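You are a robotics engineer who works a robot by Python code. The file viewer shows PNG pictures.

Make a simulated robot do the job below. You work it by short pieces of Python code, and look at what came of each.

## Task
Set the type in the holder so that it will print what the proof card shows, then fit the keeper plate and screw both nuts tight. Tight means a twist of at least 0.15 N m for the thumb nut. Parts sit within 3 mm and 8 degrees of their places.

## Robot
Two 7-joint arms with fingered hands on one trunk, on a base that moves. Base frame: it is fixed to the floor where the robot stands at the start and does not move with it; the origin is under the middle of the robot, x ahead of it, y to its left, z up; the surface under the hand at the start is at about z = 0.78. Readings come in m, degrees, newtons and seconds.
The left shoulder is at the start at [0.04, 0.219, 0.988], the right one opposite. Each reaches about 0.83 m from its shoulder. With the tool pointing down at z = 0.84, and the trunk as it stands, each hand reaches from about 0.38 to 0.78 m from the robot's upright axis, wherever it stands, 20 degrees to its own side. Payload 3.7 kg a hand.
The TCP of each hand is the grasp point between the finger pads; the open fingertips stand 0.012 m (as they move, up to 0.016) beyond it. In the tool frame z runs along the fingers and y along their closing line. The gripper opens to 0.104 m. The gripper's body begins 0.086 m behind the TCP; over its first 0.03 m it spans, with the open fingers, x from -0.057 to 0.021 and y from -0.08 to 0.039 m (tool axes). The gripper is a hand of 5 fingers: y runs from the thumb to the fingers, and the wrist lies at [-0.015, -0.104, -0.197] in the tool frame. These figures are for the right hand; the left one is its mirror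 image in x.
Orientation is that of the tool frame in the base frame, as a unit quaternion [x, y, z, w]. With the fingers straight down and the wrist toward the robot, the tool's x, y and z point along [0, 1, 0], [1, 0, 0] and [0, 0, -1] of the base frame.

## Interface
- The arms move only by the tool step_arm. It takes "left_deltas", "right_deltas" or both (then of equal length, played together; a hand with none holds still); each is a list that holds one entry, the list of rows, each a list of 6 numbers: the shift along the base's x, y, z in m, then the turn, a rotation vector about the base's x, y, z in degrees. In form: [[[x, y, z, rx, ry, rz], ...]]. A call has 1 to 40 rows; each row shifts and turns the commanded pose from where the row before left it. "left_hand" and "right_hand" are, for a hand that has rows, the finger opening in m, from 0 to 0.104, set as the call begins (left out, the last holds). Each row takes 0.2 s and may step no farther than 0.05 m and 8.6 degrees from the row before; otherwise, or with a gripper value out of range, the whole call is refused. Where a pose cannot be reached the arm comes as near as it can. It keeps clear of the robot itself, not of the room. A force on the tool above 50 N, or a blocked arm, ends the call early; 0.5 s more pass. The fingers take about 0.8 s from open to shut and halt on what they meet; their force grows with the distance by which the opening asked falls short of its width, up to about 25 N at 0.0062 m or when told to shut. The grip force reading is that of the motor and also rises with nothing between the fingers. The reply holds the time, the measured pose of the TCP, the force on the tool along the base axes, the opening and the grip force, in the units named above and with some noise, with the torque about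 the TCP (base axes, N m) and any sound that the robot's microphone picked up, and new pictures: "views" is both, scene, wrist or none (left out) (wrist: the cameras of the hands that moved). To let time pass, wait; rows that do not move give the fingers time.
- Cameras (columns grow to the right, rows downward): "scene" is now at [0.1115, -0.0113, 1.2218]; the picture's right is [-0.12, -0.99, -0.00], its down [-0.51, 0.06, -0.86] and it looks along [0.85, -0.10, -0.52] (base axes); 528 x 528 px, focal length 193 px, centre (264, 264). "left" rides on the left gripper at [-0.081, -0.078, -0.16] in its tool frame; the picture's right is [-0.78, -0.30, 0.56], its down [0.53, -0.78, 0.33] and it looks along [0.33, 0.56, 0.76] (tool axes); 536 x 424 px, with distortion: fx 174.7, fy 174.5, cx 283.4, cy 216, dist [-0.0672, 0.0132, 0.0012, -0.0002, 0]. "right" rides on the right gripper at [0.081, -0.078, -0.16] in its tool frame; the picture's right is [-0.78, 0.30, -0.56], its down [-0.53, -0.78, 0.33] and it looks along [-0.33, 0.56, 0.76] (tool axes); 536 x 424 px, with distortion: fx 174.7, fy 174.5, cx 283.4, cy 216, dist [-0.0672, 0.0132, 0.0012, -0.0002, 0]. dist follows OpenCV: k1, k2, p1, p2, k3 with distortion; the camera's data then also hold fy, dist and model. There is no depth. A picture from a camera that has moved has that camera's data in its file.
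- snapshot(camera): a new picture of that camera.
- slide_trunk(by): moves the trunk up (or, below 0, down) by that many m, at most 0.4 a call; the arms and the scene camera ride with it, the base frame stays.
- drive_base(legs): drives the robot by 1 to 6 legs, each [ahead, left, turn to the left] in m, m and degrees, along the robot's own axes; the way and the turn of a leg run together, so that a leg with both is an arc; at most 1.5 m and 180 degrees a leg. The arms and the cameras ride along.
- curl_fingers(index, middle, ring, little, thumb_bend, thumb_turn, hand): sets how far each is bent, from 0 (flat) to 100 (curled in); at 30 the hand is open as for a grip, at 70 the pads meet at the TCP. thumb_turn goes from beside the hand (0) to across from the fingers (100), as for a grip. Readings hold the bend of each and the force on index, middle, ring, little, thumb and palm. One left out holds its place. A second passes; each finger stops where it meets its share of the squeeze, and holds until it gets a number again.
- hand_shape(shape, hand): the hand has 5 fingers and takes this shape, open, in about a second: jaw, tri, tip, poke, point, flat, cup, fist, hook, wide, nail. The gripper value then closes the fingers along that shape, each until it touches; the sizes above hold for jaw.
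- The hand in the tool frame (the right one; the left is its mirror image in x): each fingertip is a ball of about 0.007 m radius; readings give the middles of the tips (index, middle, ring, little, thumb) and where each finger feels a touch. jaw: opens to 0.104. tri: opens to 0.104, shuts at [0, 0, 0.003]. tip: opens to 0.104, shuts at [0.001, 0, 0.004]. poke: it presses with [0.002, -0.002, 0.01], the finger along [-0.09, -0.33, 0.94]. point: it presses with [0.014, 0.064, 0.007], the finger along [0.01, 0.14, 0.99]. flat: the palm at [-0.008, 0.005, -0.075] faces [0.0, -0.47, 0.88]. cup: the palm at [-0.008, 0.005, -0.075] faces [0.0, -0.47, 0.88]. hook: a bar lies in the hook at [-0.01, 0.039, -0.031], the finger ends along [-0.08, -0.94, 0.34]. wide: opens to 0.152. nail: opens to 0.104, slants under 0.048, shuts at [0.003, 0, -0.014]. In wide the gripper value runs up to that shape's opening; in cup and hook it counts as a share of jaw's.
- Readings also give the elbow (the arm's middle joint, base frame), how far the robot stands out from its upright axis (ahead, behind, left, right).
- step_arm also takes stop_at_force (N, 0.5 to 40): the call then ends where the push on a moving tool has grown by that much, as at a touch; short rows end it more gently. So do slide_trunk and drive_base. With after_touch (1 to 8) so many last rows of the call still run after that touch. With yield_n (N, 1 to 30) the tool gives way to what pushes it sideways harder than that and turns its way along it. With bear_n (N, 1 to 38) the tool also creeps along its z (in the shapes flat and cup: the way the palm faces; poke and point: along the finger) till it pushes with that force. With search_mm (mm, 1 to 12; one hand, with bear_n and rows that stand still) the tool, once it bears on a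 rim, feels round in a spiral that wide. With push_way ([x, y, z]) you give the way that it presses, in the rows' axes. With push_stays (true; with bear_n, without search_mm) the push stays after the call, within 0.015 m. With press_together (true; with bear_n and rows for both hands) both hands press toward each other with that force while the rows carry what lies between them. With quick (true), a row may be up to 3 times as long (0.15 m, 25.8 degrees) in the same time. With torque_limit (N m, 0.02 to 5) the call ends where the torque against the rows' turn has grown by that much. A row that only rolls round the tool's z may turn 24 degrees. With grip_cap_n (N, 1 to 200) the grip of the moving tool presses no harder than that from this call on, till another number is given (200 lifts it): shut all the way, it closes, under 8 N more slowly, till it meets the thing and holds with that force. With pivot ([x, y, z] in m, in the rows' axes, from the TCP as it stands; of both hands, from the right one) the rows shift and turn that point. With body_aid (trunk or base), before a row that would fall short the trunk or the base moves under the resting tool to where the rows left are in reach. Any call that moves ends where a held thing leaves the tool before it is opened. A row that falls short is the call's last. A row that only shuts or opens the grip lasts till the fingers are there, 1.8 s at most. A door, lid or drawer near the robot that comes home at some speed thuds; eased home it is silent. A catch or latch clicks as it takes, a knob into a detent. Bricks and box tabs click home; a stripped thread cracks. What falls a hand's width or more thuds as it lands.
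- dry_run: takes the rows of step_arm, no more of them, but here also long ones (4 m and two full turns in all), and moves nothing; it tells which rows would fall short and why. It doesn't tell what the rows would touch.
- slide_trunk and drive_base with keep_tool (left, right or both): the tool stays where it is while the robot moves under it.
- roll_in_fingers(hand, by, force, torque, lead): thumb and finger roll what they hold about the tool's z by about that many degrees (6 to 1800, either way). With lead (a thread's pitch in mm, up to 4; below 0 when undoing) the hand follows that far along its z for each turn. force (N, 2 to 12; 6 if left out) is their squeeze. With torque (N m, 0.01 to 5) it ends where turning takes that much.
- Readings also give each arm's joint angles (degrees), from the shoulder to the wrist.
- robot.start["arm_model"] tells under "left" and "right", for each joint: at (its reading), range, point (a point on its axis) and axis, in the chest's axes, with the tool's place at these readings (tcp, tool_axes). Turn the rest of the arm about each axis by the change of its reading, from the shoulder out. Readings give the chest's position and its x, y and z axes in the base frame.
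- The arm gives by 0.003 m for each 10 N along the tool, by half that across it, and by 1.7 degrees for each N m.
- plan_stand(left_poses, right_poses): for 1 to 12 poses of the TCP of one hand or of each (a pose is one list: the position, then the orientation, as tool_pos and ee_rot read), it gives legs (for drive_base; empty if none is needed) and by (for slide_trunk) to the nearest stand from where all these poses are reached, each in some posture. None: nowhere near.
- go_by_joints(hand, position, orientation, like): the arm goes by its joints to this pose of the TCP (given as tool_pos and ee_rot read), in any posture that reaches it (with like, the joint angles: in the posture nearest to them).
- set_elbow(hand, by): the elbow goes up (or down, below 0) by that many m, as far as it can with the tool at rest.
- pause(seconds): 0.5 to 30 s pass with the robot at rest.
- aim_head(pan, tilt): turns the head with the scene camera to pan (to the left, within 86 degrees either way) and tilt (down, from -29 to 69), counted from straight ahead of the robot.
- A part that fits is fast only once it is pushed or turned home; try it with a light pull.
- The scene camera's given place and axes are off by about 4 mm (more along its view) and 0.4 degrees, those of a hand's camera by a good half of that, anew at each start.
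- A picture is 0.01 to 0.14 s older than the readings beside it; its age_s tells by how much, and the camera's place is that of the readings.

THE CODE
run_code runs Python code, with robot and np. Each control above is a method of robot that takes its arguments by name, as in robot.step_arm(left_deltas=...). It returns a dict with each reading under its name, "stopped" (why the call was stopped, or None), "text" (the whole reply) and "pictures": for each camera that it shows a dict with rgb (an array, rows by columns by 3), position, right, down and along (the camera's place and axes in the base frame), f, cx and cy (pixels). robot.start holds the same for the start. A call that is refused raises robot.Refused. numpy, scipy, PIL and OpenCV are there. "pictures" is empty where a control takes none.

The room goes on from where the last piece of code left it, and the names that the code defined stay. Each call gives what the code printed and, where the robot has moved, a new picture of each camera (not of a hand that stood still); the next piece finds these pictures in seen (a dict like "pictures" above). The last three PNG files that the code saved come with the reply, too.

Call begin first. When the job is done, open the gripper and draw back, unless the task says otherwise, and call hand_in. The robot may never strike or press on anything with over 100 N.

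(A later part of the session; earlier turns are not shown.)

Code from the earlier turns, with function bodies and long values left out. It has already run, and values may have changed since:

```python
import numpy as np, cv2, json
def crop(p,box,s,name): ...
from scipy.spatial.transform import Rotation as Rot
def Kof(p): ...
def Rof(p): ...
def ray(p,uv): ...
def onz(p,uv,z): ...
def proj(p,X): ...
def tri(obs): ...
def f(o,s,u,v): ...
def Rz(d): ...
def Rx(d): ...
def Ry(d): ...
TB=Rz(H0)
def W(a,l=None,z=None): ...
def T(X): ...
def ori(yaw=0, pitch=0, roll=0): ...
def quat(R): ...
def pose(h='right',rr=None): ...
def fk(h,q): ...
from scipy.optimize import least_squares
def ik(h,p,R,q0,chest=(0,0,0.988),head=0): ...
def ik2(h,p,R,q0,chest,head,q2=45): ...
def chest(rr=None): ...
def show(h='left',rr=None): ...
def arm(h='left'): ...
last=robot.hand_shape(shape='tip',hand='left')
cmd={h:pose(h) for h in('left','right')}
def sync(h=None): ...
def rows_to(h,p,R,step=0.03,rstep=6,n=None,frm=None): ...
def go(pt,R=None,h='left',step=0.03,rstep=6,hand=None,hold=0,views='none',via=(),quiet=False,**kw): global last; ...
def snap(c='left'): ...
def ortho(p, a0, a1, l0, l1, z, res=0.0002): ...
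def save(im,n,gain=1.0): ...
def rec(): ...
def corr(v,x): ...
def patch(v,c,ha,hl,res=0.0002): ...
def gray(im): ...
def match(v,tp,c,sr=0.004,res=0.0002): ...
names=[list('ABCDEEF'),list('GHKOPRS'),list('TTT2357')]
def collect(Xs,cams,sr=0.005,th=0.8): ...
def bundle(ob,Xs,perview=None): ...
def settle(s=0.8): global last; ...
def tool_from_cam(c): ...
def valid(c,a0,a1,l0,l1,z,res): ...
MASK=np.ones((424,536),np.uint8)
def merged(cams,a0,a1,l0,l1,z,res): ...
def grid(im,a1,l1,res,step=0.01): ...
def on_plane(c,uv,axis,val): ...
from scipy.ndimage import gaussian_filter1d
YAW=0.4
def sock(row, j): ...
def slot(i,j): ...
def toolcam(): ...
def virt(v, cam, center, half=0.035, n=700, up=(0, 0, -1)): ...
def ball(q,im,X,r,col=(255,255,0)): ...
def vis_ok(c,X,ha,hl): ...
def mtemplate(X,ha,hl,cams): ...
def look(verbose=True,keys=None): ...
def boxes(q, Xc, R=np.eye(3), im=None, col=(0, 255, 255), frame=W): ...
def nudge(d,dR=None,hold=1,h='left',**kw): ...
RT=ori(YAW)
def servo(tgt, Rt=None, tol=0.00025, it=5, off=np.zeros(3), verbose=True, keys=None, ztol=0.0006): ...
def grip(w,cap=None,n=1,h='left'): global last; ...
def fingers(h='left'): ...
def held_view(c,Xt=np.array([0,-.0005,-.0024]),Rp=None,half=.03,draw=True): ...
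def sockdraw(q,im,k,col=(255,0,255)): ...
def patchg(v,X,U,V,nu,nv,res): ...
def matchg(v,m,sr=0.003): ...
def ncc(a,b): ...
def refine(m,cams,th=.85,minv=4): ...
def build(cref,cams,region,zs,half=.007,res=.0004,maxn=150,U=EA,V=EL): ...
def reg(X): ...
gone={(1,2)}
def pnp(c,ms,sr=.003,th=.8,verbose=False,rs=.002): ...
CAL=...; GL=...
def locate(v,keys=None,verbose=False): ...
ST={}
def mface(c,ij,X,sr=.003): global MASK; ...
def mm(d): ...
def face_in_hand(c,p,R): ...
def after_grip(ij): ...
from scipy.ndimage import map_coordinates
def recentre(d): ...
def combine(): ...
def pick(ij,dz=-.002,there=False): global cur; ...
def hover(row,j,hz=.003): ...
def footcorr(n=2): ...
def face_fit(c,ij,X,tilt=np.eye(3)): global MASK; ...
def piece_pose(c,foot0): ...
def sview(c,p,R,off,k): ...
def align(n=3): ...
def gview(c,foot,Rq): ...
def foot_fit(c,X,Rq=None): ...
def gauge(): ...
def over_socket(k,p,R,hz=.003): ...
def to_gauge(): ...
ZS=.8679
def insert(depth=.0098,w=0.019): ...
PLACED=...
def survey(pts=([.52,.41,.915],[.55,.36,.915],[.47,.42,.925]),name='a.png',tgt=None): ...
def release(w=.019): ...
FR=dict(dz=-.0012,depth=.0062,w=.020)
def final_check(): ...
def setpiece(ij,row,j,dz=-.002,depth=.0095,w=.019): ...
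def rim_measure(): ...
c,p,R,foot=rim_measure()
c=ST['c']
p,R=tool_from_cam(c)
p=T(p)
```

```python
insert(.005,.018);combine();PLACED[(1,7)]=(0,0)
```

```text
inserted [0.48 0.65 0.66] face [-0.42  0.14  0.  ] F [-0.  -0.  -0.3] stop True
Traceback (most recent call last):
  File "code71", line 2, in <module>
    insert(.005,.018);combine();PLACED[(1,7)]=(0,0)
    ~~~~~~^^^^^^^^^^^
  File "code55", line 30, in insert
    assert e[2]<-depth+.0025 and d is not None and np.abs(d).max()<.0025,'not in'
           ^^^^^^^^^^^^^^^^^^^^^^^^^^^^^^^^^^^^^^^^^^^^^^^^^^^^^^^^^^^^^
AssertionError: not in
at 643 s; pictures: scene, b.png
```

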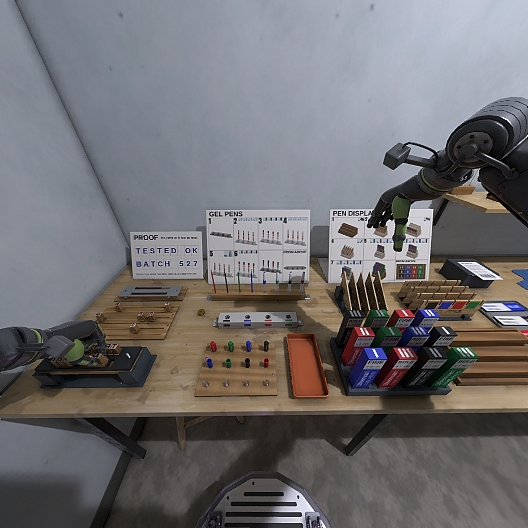

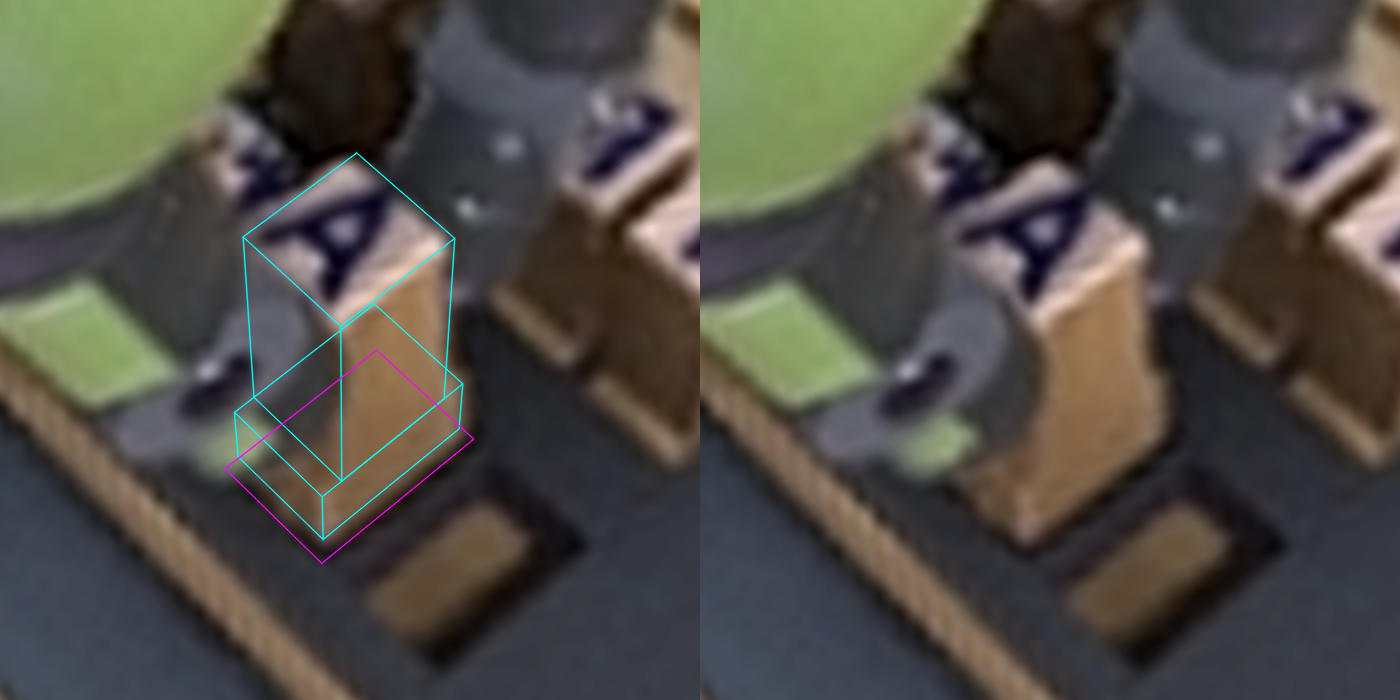

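```python
nudge([0,0,.035],step=.006);to_gauge()
def flat_touch():
    c,p,R=look(False);f0=p+T(R@ST['off']);foot,tilt,y,s1,s2=piece_pose(c,f0)
    nudge([0,0,.845+.005-f0[2]],step=.003,stop_at_force=2.5);assert not last['stopped']
    for i in range(10):
        nudge([0,0,-.0008],hold=0);settle(.6);c,p,R=look(False);F=T(last['left_mean force']) if 'left_mean force' in last else T(last['left_contact_force'])
        f0=p+T(R@ST['off']);d,sc=face_in_hand(c,p,R);print('   z',mm(f0[2]-.845),'F',F.round(2),'face',mm(d))
        if F[2]>1.0: break
    return c,p,R
c,p,R=flat_touch()
f0=p+T(R@ST['off']);f0[2]=.845;foot,tilt,y,s1,s2=piece_pose(c,f0);print(R.T@W(foot-p),ST['off'])
save(gview(c,foot,tilt@Rz(y+YAW)),'a.png')
```

```text
piece: foot shift [-0.3  0.   0. ] lean a,l [-0.1 -0.1] yaw 0.3 scores 0.95 21.8
   z 4.41 F [0.43 0.41 0.06] face [-0.1   0.32  0.  ]
   z 3.43 F [-0.03  0.34 -0.43] face [-0.13  0.28  0.  ]
   z 3.48 F [-0.07 -0.38 -0.53] face [-0.11  0.26  0.  ]
   z 2.42 F [-0.39 -0.    0.  ] face [-0.1   0.27  0.  ]
   z 1.65 F [-0.07 -0.09  0.12] face [-0.31  0.03  0.  ]
   z 1.3 F [-0.25 -0.39  1.47] face [-0.34  0.01  0.  ]
  piece: foot shift [0.8 0.8 0. ] lean a,l [-0.9 -0.2] yaw -0.9 scores 0.95 18.2
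[0.     0.0014 0.03  ] [-0.0008  0.0005  0.0287]
at 656 s; pictures: scene, left, a.png
```

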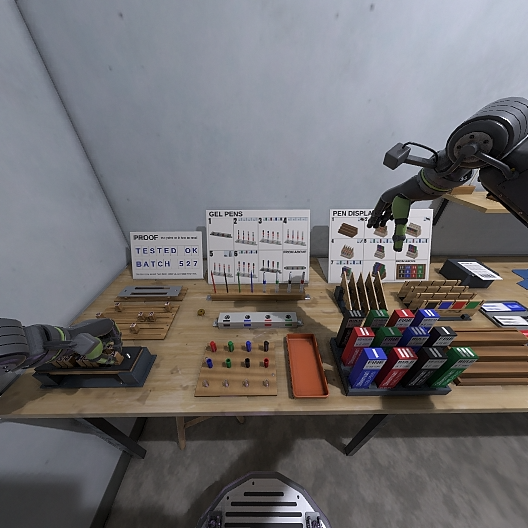

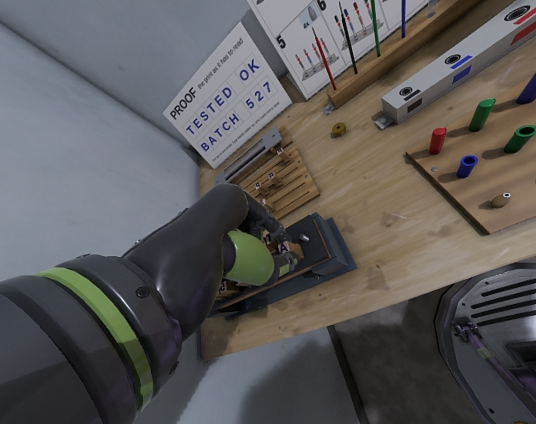

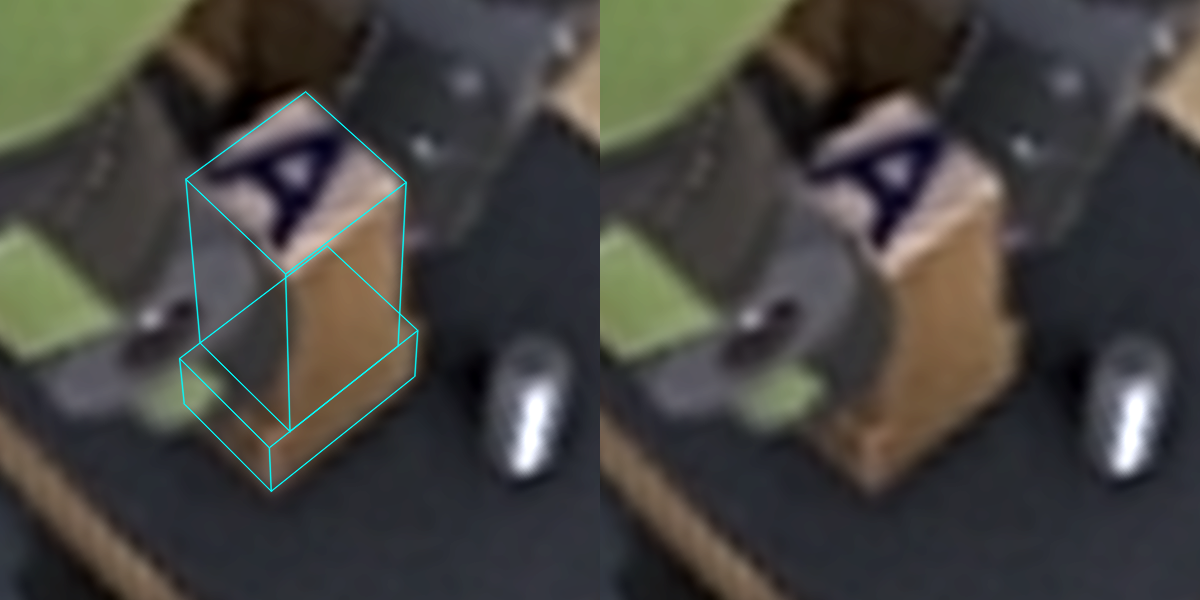

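```python
ST['off']=R.T@W(foot-p)+[0,0,.0002];nudge([0,0,.012],step=.004);settle(.5)
def recentre(d,hz=.003,tol=.00035,it=4):
    ST['off']=ST['off']+ST['R'].T@W(d);k=ST['k']
    c,p,R=servo(k+[0,0,hz],off=ST['off'],Rt=ST['R'],tol=tol,it=it,verbose=False,ztol=.0012 if hz>.002 else .0007)
    ST['e']=p+T(R@ST['off'])-k;print('  foot - socket',mm(ST['e']));ST['c']=c
    save(sview(c,p,R,ST['off'],k),'a.png')
c,p,R=gauge();over_socket(sock(1,7),p,R);final_check();recentre(np.zeros(3),hz=.0014,tol=.00025,it=6)
insert(.0056,.019);combine();PLACED[(1,7)]=(0,0)
```

```text
piece: foot shift [-0.7 -0.2  0. ] lean a,l [0.5 0.4] yaw 0.2 scores 0.95 23.4
  foot - socket [0.21 0.32 2.82]
  piece: foot shift [-1.2 -0.3  0. ] lean a,l [2.7 0.9] yaw 1.0 scores 0.96 19.5
  foot - socket [ 0.3  -0.12  2.69]
  foot - socket [-0.03  0.07  1.74]
  inserted [-0.03  0.67 -4.64] face [1.23 0.5  0.  ] F [-0.2  0.1 -0.4] stop False
  upright by [-1.21 -1.17]
  open 0.0199 face [ 0.09 -1.05  0.  ] 0.96 index/thumb rel [14.39  1.49 -0.33] [-18.46  -0.26  -0.77] [0.0, 0.1, 0.0, 0.1, 0.0, 0.1]
  seated [ 0.19 -1.06  0.  ] 0.95
at 676 s; pictures: scene, left, d.png
```

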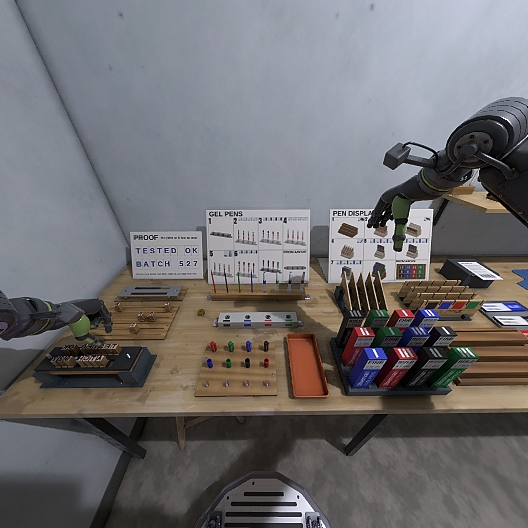

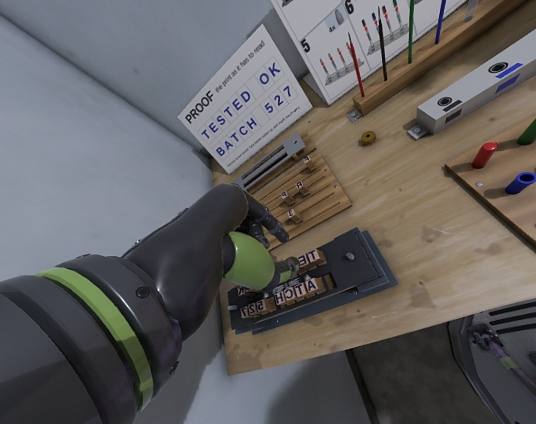

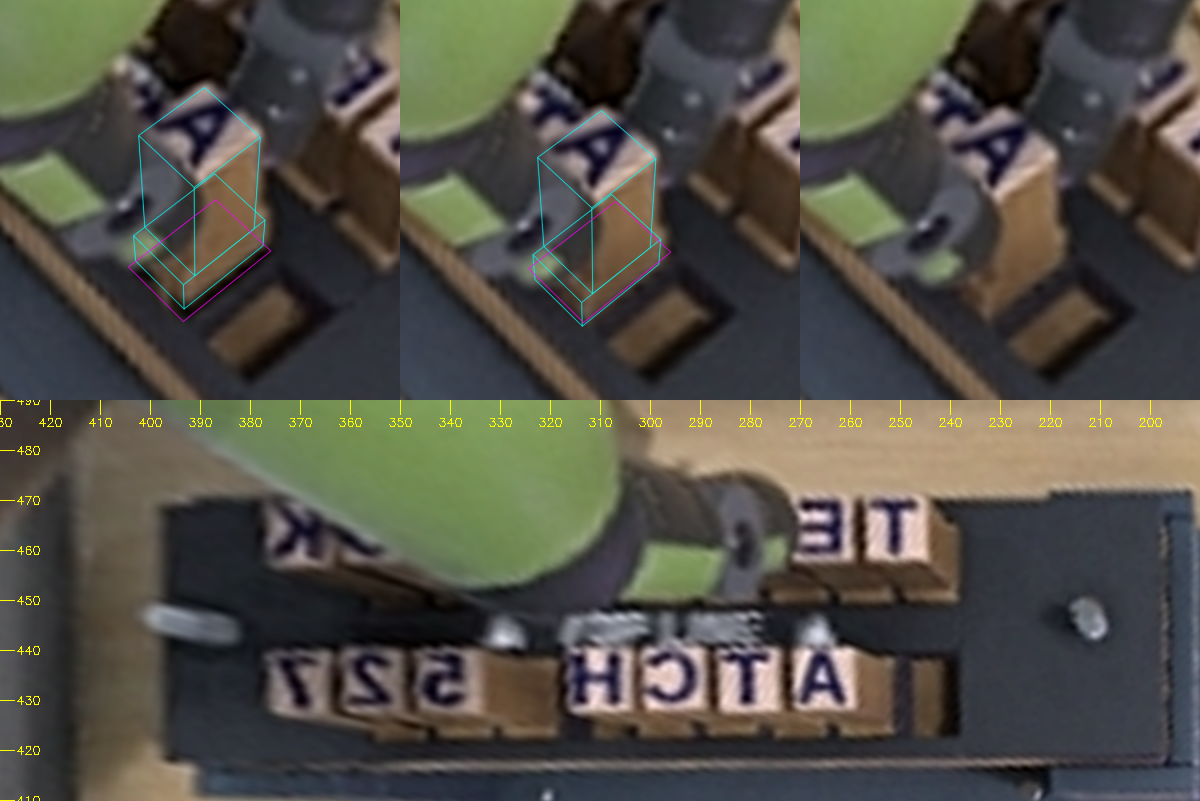

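```python
p0=T(cmd['left'][0]);go([p0[0]+.01,p0[1],max(p0[2],.9)],RT,quiet=True)
pick((0,1),-.0012);to_gauge();c,p,R=gauge();over_socket(sock(1,8),p,R);final_check();recentre(np.zeros(3),hz=.0014,tol=.00025,it=6)
insert(.0062,.02);combine();PLACED[(1,8)]=(0,1)
```

```text
face B [-0.02 -0.13  0.  ] 0.96
  pregrasp err [-0.17 -0.05 -0.25] tips [0.0004, 0.0185, 0.0039] [0.0003, -0.0196, 0.0031] elbow [0.259 0.362 0.968]
  w 0.0113 g 7.5 ff [5.8, 0.1, 0.0, 0.1, 5.9, 0.0] tips [-0.0006, 0.011, 0.0038] [0.0001, -0.013, 0.0024] F [ 0.2  0.7 -0.5] {'left_touch': [[-0.0013, 0.007, 0.003], None, None, None, [-0.0002, -0.0063, 0.0023]]}
  face after grip [ 0.98 -0.09  0.  ] 0.96
  piece: foot shift [-0.1  0.9  0. ] lean a,l [ 2.1 -1. ] yaw -1.5 scores 0.96 22.4
  piece: foot shift [0. 0. 0.] lean a,l [ 0.3 -0.1] yaw 0.3 scores 0.97 22.7
  foot - socket [-0.06 -0.27  2.82]
  piece: foot shift [-0.1  0.   0. ] lean a,l [ 0.6 -0.1] yaw 0.5 scores 0.97 20.7
  foot - socket [ 0.01 -0.04  1.66]
  inserted [-0.13  0.32 -3.16] face [-0.68 -0.13  0.  ] F [ 0.4 -0.5 -0.2] stop True
Traceback (most recent call last):
  File "code74", line 4, in <module>
    insert(.0062,.02);combine();PLACED[(1,8)]=(0,1)
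    ~~~~~~^^^^^^^^^^^
  File "code55", line 30, in insert
    assert e[2]<-depth+.0025 and d is not None and np.abs(d).max()<.0025,'not in'
           ^^^^^^^^^^^^^^^^^^^^^^^^^^^^^^^^^^^^^^^^^^^^^^^^^^^^^^^^^^^^^
AssertionError: not in
at 702 s; pictures: scene, left, a.png, b.png
```

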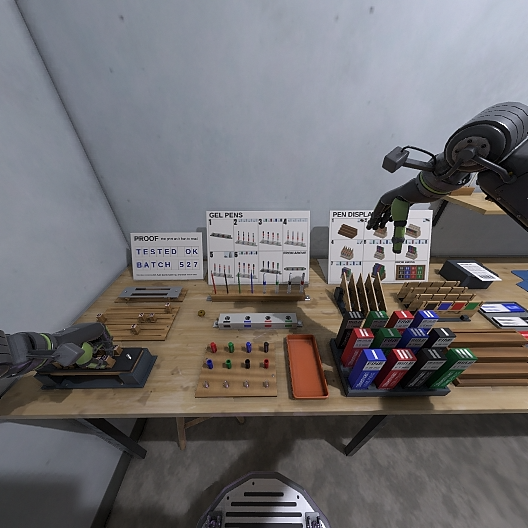

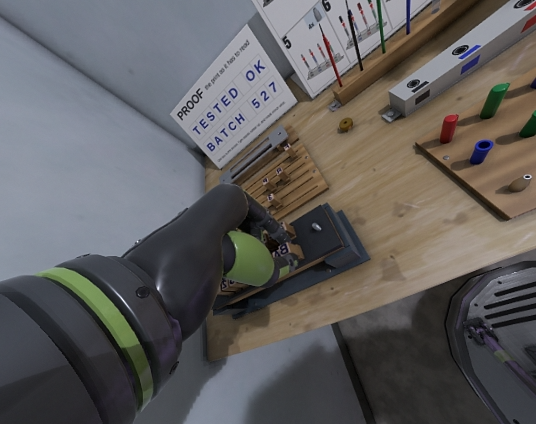

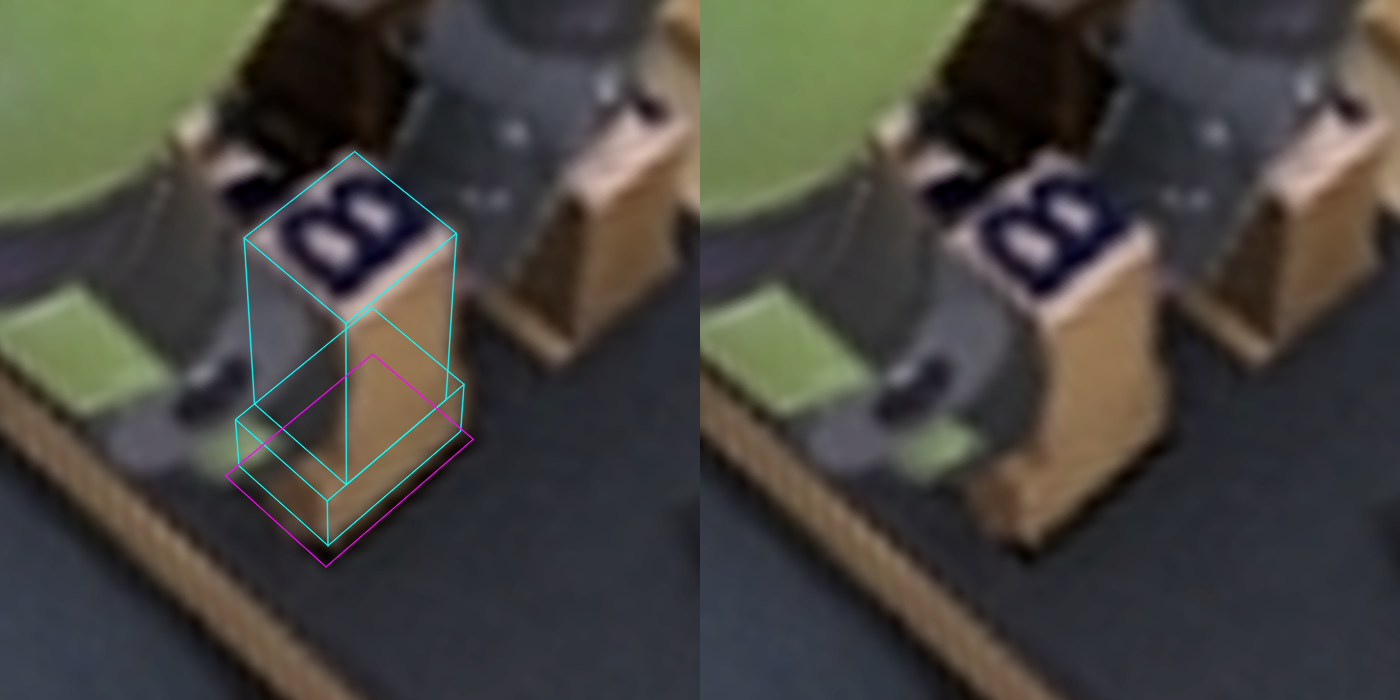

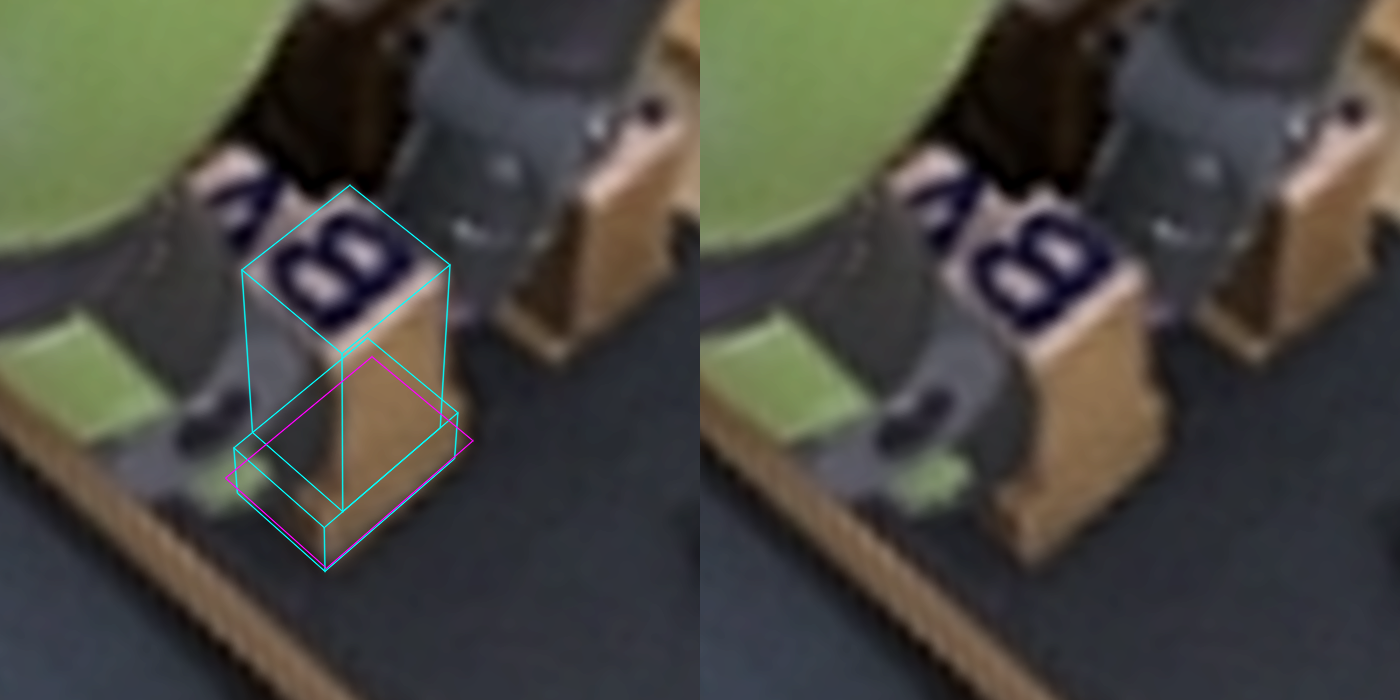

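```python
c,p,R=look(False);f0=p+T(R@ST['off']);piece_pose(c,f0+[0,0,.001])
nudge([-.001,0,.0004]);settle(.5)
c,p,R=look(False);ST['e']=p+T(R@ST['off'])-ST['k'];print(mm(ST['e']),T(last['left_contact_force']))
insert(.0068,.02);combine();PLACED[(1,8)]=(0,1)
```

```text
piece: foot shift [ 0.9 -0.1  0. ] lean a,l [-3.6 -0.8] yaw -1.2 scores 0.97 17.6
[-0.71  0.61 -2.08] [-0.3602 -0.0164 -0.5   ]
  inserted [-0.89  0.91 -7.01] face [-0.64 -0.35  0.  ] F [ 0.5 -0.4  0.2] stop False
  upright by [ 1.53 -0.56]
  open 0.0185 face [ 0.42 -0.79  0.  ] 0.97 index/thumb rel [16.96 -1.01 -1.24] [-18.27  -1.15  -0.94] [0.1, 0.0, 0.0, 0.1, 0.0, 0.0]
  seated [ 0.47 -0.76  0.  ] 0.96
at 711 s; pictures: scene, left, d.png
```

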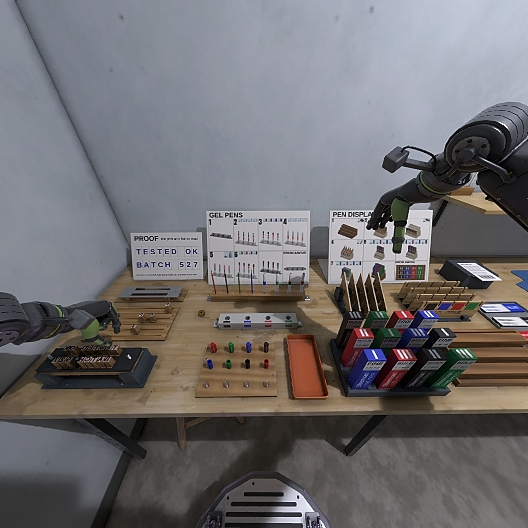

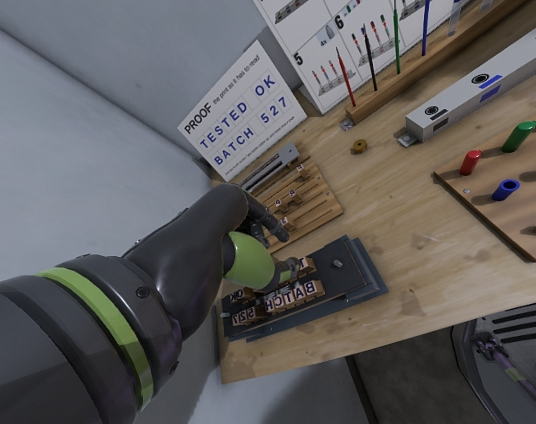

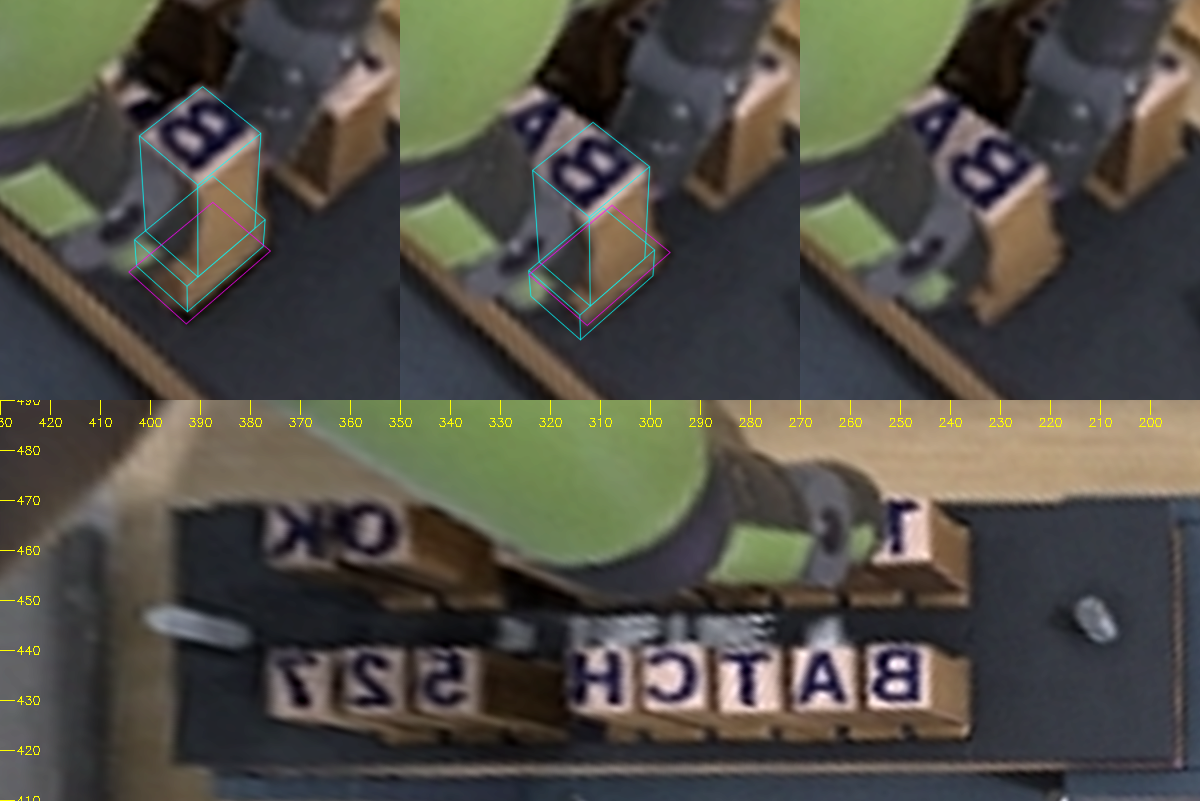

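```python
CV,out=survey(pts=([.52,.40,.915],[.55,.35,.915],[.50,.33,.925],[.47,.40,.925]))
im=ortho(CV[1],.415,.485,.19,.43,ZS,.0002)*1.5
KV=[]
for pt,o in [([.66,.36,.90],(YAW,0,0)),([.74,.40,.87],(YAW,0,0)),([.76,.36,.86],(YAW,10,0)),([.74,.30,.86],(YAW,10,0))]:
    R=ori(*o);d=robot.dry_run(left_deltas=[rows_to('left',W(pt),R)])['text']
    if not d.startswith('every row'): print('skip',pt,d);continue
    go(pt,R,quiet=True);settle(.5);KV.append(look()[0]);arm()
km=merged(KV+[CAL[5],CAL[6],CAL[7],CAL[11]],.69,.775,.19,.43,.7998,.0002)
save(np.vstack([np.clip(im[:,::-1],0,255)[:,:1200],grid(km*1.3,.775,.43,.0002)[:,:1200]]),'a.png')
```

```text
(0, 0) K [-0.01 -0.52 -0.24] yaw -0.2 n 4 e 0.07
(0, 1) O [ 0.31 -0.31 -0.14] yaw 0.2 n 4 e 0.1
(0, 3) D [ 0.29 -0.68 -0.12] yaw 0.2 n 4 e 0.08
(0, 4) E [ 0.25 -0.49 -0.13] yaw 0.2 n 4 e 0.13
(0, 5) T [-0.04 -0.59 -0.14] yaw 0.6 n 4 e 0.12
(0, 6) S [ 0.34  0.01 -0.11] yaw 1.5 n 4 e 0.13
(0, 7) E [ 0.12 -0.4  -0.15] yaw 0.1 n 4 e 0.12
(0, 8) T [ 0.07 -0.66 -0.23] yaw 1.2 n 4 e 0.17
(1, 0) 7 [ 0.04 -0.35 -0.13] yaw 0.5 n 4 e 0.16
(1, 1) 2 [ 0.57 -0.37 -0.15] yaw -0.1 n 4 e 0.06
(1, 2) 5 [ 0.4   0.2  -0.18] yaw -1.0 n 4 e 0.11
(1, 4) H [ 0.37 -0.85 -0.15] yaw -0.3 n 4 e 0.14
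(1, 5) C [ 0.57 -0.64 -0.21] yaw 1.1 n 4 e 0.15
(1, 6) T [ 0.2  -0.75 -0.31] yaw 1.5 n 4 e 0.17
(1, 7) A [ 0.24 -0.83 -0.3 ] yaw 1.0 n 4 e 0.16
(1, 8) B [ 0.44 -0.62 -0.35] yaw -0.5 n 4 e 0.11
  n 43 med 0.12 nbad 2 dx [-0.33  1.26  0.51] dr [ 0.1  -0.01  0.07]
  vis pos [660.38 358.88 900.41] -cmd [ 0.38 -1.12  0.41] ypr [ 0.43 -0.01  0.22]
q [53.7, 57.6, -28.0, 74.7, 61.0, -74.8, 1.8] elbow [0.279 0.361 0.998] chest [-0.0022, -0.1452, 1.0873]
  n 15 med 0.27 nbad 4 dx [ 2.04  0.25 -0.45] dr [ 0.03  0.11 -0.  ]
  vis pos [741.58 400.02 869.92] -cmd [ 1.58  0.02 -0.08] ypr [0.44 0.   0.11]
q [73.4, 40.4, -32.0, 30.1, 56.1, -64.9, -22.6] elbow [0.366 0.297 1.033] chest [-0.0019, -0.1457, 1.0873]
  n 12 med 0.36 nbad 3 dx [ 0.9  -0.45 -0.53] dr [-0.   -0.02  0.13]
  vis pos [760.56 359.95 859.21] -cmd [ 0.56 -0.05 -0.79] ypr [ 0.48  0.01 10.16]
q [60.3, 43.2, -28.9, 49.8, 55.7, -56.2, -11.2] elbow [0.34  0.308 0.987] chest [-0.002, -0.1456, 1.0873]
  n 17 med 0.12 nbad 3 dx [ 1.42 -0.88  0.19] dr [-0.03 -0.    0.02]
  vis pos [740.78 300.04 860.85] -cmd [0.78 0.04 0.85] ypr [ 0.43  0.1  10.16]
q [53.6, 46.5, -32.0, 68.8, 50.8, -59.0, 6.0] elbow [0.314 0.322 0.973] chest [-0.0022, -0.1456, 1.0878]
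at 728 s; pictures: scene, left, a.png
```

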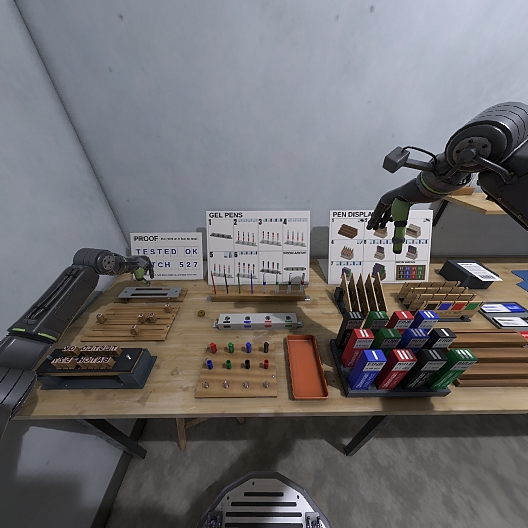

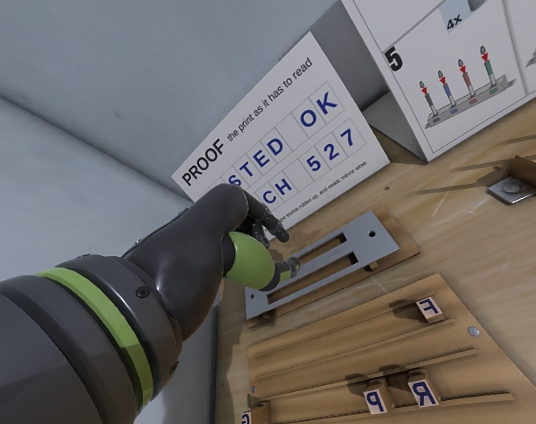

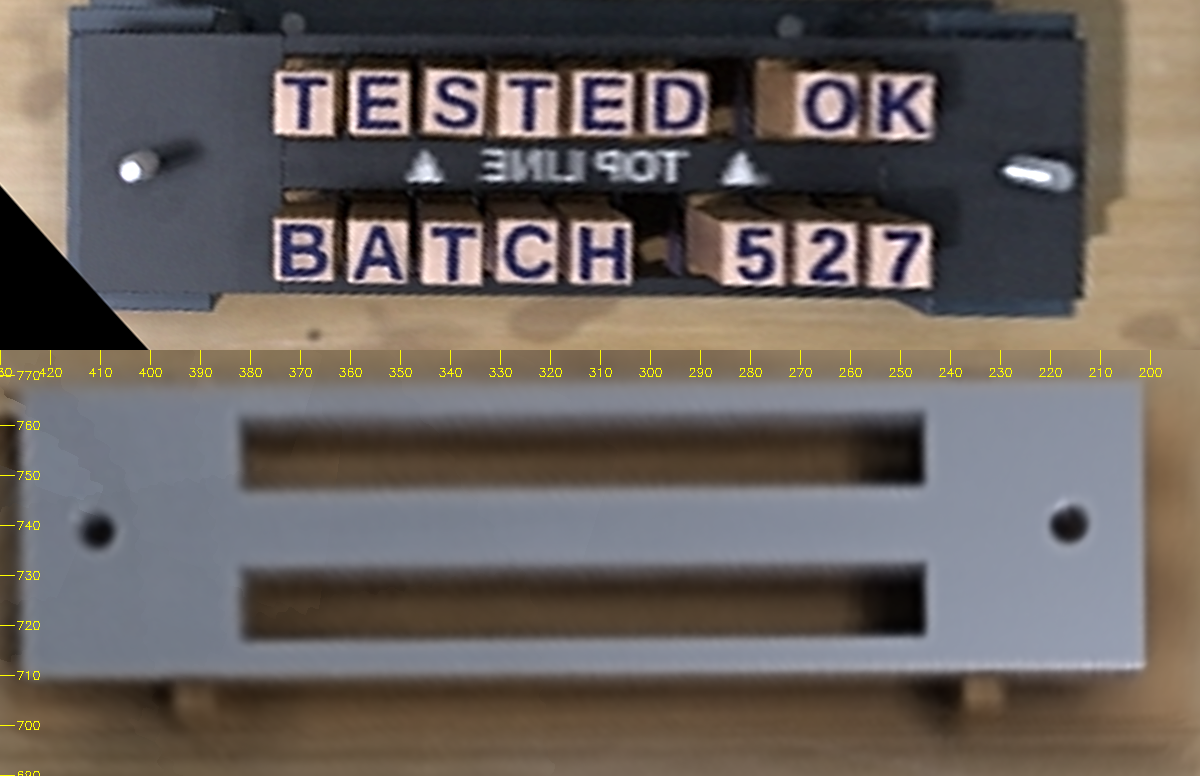

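```python
for k_ in [(0,6),(1,0),(1,4),(1,5),(2,4)]: print(names[k_[0]][k_[1]],[mm(mface(c,k_,slot(*k_))[0]) for c in KV[:2]])
PD=dict(hw=.0285,hl=.112,s1=.0078,s2=.0222,sl=.0683)
def plate_edges(D,allsides=False):
    E=[]
    def seg(p,q,n,m): E.append((np.array(p)+np.linspace(0,1,m)[:,None]*(np.array(q)-np.array(p)),np.array(n,float)))
    hw,hl,s1,s2,sl=[D[k] for k in('hw','hl','s1','s2','sl')]
    seg([hw,-hl+.003,0],[hw,hl-.003,0],[1,0,0],70)
    seg([s1,-sl+.002,0],[s1,sl-.002,0],[1,0,0],44)
    seg([-s2,-sl+.002,0],[-s2,sl-.002,0],[1,0,0],44)
    seg([-hw+.002,-hl,0],[hw-.002,-hl,0],[0,-1,0],20)
    seg([s1+.002,-sl,0],[s2-.002,-sl,0],[0,1,0],6);seg([-s2+.002,-sl,0],[-s1-.002,-sl,0],[0,1,0],6)
    seg([-hw+.002,hl,0],[hw-.002,hl,0],[0,1,0],20)
    seg([s2,-sl+.002,0],[s2,sl-.002,0],[-1,0,0],44)
    seg([-s1,-sl+.002,0],[-s1,sl-.002,0],[-1,0,0],44)
    seg([-hw,-hl+.003,0],[-hw,hl-.003,0],[-1,0,0],70)
    seg([s1+.002,sl,0],[s2-.002,sl,0],[0,-1,0],6);seg([-s2+.002,sl,0],[-s1-.002,sl,0],[0,-1,0],6)
    return E
def edge_meas(c,X,Rq,D,sr=.002,mask=None,gmin=8):
    mask=MASK if mask is None else mask
    ch=c['rgb'][:,:,2].astype(np.float32);t=np.arange(-sr,sr+1e-6,.0001);out=[]
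    for ei,(P_,n) in enumerate(plate_edges(D)):
        for p_ in P_:
            Q=W(X+(p_+t[:,None]*n)@Rq.T);uv=proj(c,Q)
            if uv[:,0].min()<2 or uv[:,0].max()>533 or uv[:,1].min()<2 or uv[:,1].max()>421: continue
            if mask[uv[:,1].astype(int),uv[:,0].astype(int)].min()==0: continue
            x0,y0=np.maximum(uv.min(0).astype(int)-4,0);x1,y1=uv.max(0).astype(int)+6
            pr=map_coordinates(ch[y0:y1,x0:x1],(uv-[x0,y0])[:,::-1].T,order=3,mode='nearest')
            g=-gaussian_filter1d(np.gradient(pr),2)*10;i=g.argmax()
            if i<2 or i>len(t)-3 or g[i]<gmin: continue
            out.append((ei,p_,n,uv[i],t[i],g[i]))
    return out
PX=np.array([.7395,.3133,.7998]);PR=Rz(.45)
for nm,c in [('C5',CAL[5]),('C6',CAL[6]),('C7',CAL[7]),('C11',CAL[11]),('K0',KV[0]),('K1',KV[1]),('K2',KV[2]),('K3',KV[3])]:
    o=edge_meas(c,PX,PR,PD);print(nm,T(c['position']).round(3),[ (ei,round(np.median([x[4] for x in o if x[0]==ei])*1000,2)) for ei in range(12) if sum(x[0]==ei for x in o)>3].__repr__().replace('np.float64',''))
ims=[]
for sg in(1,-1):
    Xs=np.array([.44895,.3111,.845])+Rz(YAW)@np.array([0,sg*.097,0])
    for c in (CV[0],CV[1],CV[2]):
        q=virt(c,c,W(Xs+[0,0,.01]),half=.016,n=300,up=TB[:,0]*.3+[0,0,1]);im=np.clip(q['rgb']*1.5,0,255).astype(np.uint8)
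        for z in(0,.019):
            th=np.linspace(0,2*np.pi,30);pts=Xs+np.c_[.003*np.cos(th),.003*np.sin(th),z+0*th]
            cv2.polylines(im,[(proj(q,W(pts))*8).astype(np.int32)],True,(255,0,255),1,cv2.LINE_AA,3)
        ims.append(im)
save(np.vstack([np.hstack(ims[:3]),np.hstack(ims[3:])]),'a.png')
q=virt(KV[3],KV[3],W([.725,.225,.795]),half=.045,n=700,up=(0,0,1));save(q['rgb'],'b.png',1.3)
```

```text
F [array([-0.03,  0.02,  0.  ]), None]
G [array([ 0.01, -0.15,  0.  ]), array([-0.04, -0.01,  0.  ])]
P [array([0.02, 0.02, 0.  ]), None]
R [array([-0.02,  0.01,  0.  ]), None]
3 [array([-0.06,  0.02,  0.  ]), None]
C5 [0.563 0.299 1.037] [(0, (0.7)), (1, (0.5)), (2, (0.3)), (3, (0.0)), (4, (-0.1)), (5, (0.1)), (7, (-0.5)), (8, (-0.35)), (9, (1.1)), (10, (-0.15)), (11, (0.05))]
C6 [0.583 0.339 1.027] [(0, (0.6)), (1, (0.4)), (2, (0.2)), (3, (0.1)), (4, (-0.3)), (5, (-0.25)), (6, (0.6)), (7, (-0.6)), (8, (-0.4)), (9, (0.8)), (10, (-0.25)), (11, (-0.35))]
C7 [0.543 0.219 1.037] [(0, (0.8)), (1, (0.4)), (2, (0.3)), (3, (-0.1)), (4, (0.15)), (5, (0.4)), (7, (-0.4)), (8, (-0.3)), (9, (0.9))]
C11 [0.537 0.25  1.002] [(0, (0.8)), (1, (0.6)), (2, (0.4)), (3, (0.0)), (4, (0.15)), (5, (0.2)), (7, (-0.9)), (8, (-0.7)), (9, (0.5))]
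K0 [0.584 0.277 1.057] [(0, (0.6)), (1, (0.3)), (2, (0.1)), (3, (0.0)), (4, (0.1)), (5, (0.2)), (7, (0.6)), (8, (0.6)), (9, (1.1)), (10, (-0.1)), (11, (-0.1))]
K1 [0.666 0.318 1.027] [(0, (0.4)), (1, (0.1)), (2, (0.0)), (3, (-0.1)), (4, (0.0)), (5, (-0.05)), (6, (0.6)), (7, (-0.3)), (8, (-0.2)), (9, (0.6)), (10, (-0.4)), (11, (-0.5))]
K2 [0.659 0.277 1.   ] [(0, (0.4)), (1, (0.0)), (2, (-0.2)), (3, (0.0)), (4, (0.25)), (5, (0.0)), (6, (0.6)), (7, (-0.2)), (8, (-0.1)), (9, (0.8)), (11, (-0.65))]
K3 [0.639 0.217 1.002] [(0, (0.8)), (1, (0.2)), (2, (0.1)), (3, (-0.1)), (4, (0.3)), (5, (0.25)), (6, (1.3)), (7, (-0.4)), (8, (-0.15)), (9, (0.7))]
at 728 s; pictures: a.png, b.png
```

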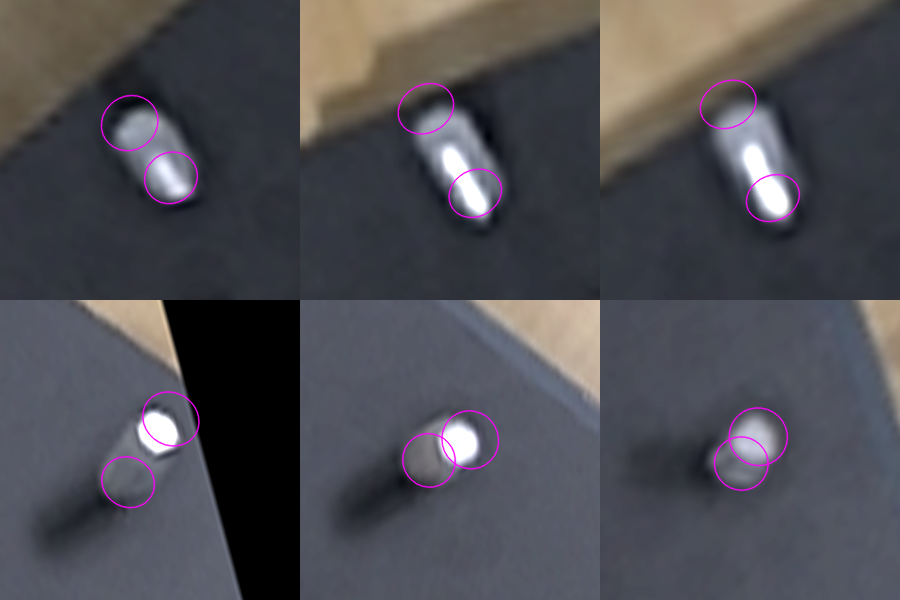

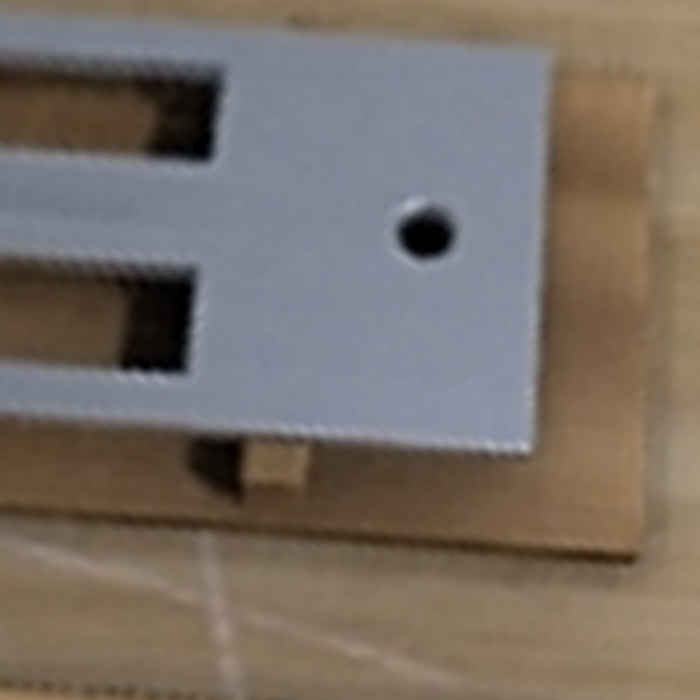

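```python
PD=dict(hw=.0290,hl=.1121,s1=.0079,s2=.0222,sl=.0682);PX=np.array([.7396,.3135,.7998])
def plate_fit(c,X,Rq,sr=.002,prior=(.002,.002,.0007,1.5,1.0,2.0),verbose=True,use=(0,1,2,3,4,5,7,8,9,10,11,6)):
    bias={7:-.0003,8:-.0003,9:.0002,10:-.0002,11:-.0002,6:.0005}
    X0=X.copy();R0_=Rq.copy();x=np.zeros(6)
    def cur_(x): return X0+x[:3],Rot.from_rotvec(x[3:]).as_matrix()@R0_
    pr=np.r_[prior[:3],np.radians(prior[3:])]
    for it in range(3):
        Xc,Rc=cur_(x);o=[m for m in edge_meas(c,Xc,Rc,PD,sr if it==0 else min(sr,.0014)) if m[0] in use]
        if len(o)<20: print('few edges',len(o));return Xc,Rc,0
        v=T(ray(c,[m[3] for m in o]));C=T(c['position']);P_=np.array([m[1] for m in o]);N=np.array([m[2] for m in o]);b=np.array([bias.get(m[0],0) for m in o]);w=np.array([.00018 if m[0]<6 else .00035 for m in o])
        def rs(x):
            Xc,Rc=cur_(x);n=Rc[:,2];Q=C+v*(((Xc-C)@n)/(v@n))[:,None]
            return (((Q-Xc)@Rc-P_)*N).sum(1)-b
        s_=least_squares(lambda x:np.r_[rs(x)/w/2,x/pr],x,loss='soft_l1',x_scale=pr);x=s_.x
    Xc,Rc=cur_(x);e=rs(x)
    if verbose: print('  plate',mm(Xc),'rot a,l,z',Rot.from_matrix(Rc).as_rotvec(degrees=True).round(2),'n',len(o),'med',mm(np.median(np.abs(e))),'sd',(np.sqrt(np.diag(np.linalg.inv(s_.jac.T@s_.jac)))*[1e3,1e3,1e3,57,57,57]).round(2))
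    return Xc,Rc,len(o)
def plate_draw(q,im,X,Rq,col=(0,255,255)):
    D=PD;th=np.linspace(0,2*np.pi,24)
    polys=[np.array([[a0,l0,0],[a1,l0,0],[a1,l1,0],[a0,l1,0]]) for a0,a1,l0,l1 in[(-D['hw'],D['hw'],-D['hl'],D['hl']),(D['s1'],D['s2'],-D['sl'],D['sl']),(-D['s2'],-D['s1'],-D['sl'],D['sl'])]]
    polys+=[np.c_[.0037*np.cos(th),sg*.097+.0037*np.sin(th),0*th] for sg in(1,-1)]
    for P_ in polys: cv2.polylines(im,[(proj(q,W(X+P_@Rq.T))*8).astype(np.int32)],True,col,1,cv2.LINE_AA,3)
    return im
for c in KV: plate_fit(c,PX,Rz(.45))
GL=[m for m in GL if not(.69<m['X'][0]<.78 and .18<m['X'][1]<.44)]
for k_ in('triL','TOP','LINE','triR'): gone.add(k_)
cur=None
go([.7396,.3135,.87],RT,quiet=True)
last=robot.hand_shape(shape='tri',hand='left');grip(.074,cap=12,n=4);print(last['left_fingertips'])
go([.7396,.3135,.83],hold=1,quiet=True);settle(.5)
c,p,R=look();X,Rq,n=plate_fit(c,PX,Rz(.45),prior=(.002,.002,.0005,.2,.2,.5));arm()
```

```text
plate [739.51 313.28 799.86] rot a,l,z [ 0.22 -0.29  0.42] n 303 med 0.2 sd [0.17 0.12 0.29 0.22 0.16 0.14]
  plate [739.5  313.12 799.85] rot a,l,z [0.41 0.32 0.54] n 366 med 0.1 sd [0.07 0.14 0.22 0.17 0.22 0.07]
  plate [739.38 313.23 799.77] rot a,l,z [ 0.27 -0.27  0.52] n 337 med 0.1 sd [0.08 0.13 0.18 0.17 0.21 0.07]
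  plate [739.56 313.48 799.98] rot a,l,z [ 0.25 -0.75  0.48] n 255 med 0.1 sd [0.14 0.07 0.27 0.17 0.28 0.08]
[[-0.0093, 0.0439, 0.0037], [0.0092, 0.0437, 0.0033], [0.0254, -0.0064, -0.0559], [0.0365, -0.0072, -0.062], [-0.0003, -0.0449, 0.0022]]
  n 10 med 0.16 nbad 1 dx [ 0.12  0.5  -0.42] dr [0.1  0.08 0.06]
  vis pos [739.66 312.86 830.51] -cmd [ 0.06 -0.64  0.51] ypr [0.39 0.07 0.31]
  plate [739.4  313.47 799.84] rot a,l,z [ 0.14 -0.04  0.46] n 202 med 0.1 sd [0.09 0.07 0.19 0.13 0.17 0.08]
q [59.8, 41.7, -34.5, 54.7, 52.5, -64.6, -1.7] elbow [0.343 0.299 0.98 ] chest [-0.0031, -0.1453, 1.0882]
at 733 s; pictures: scene, left
```

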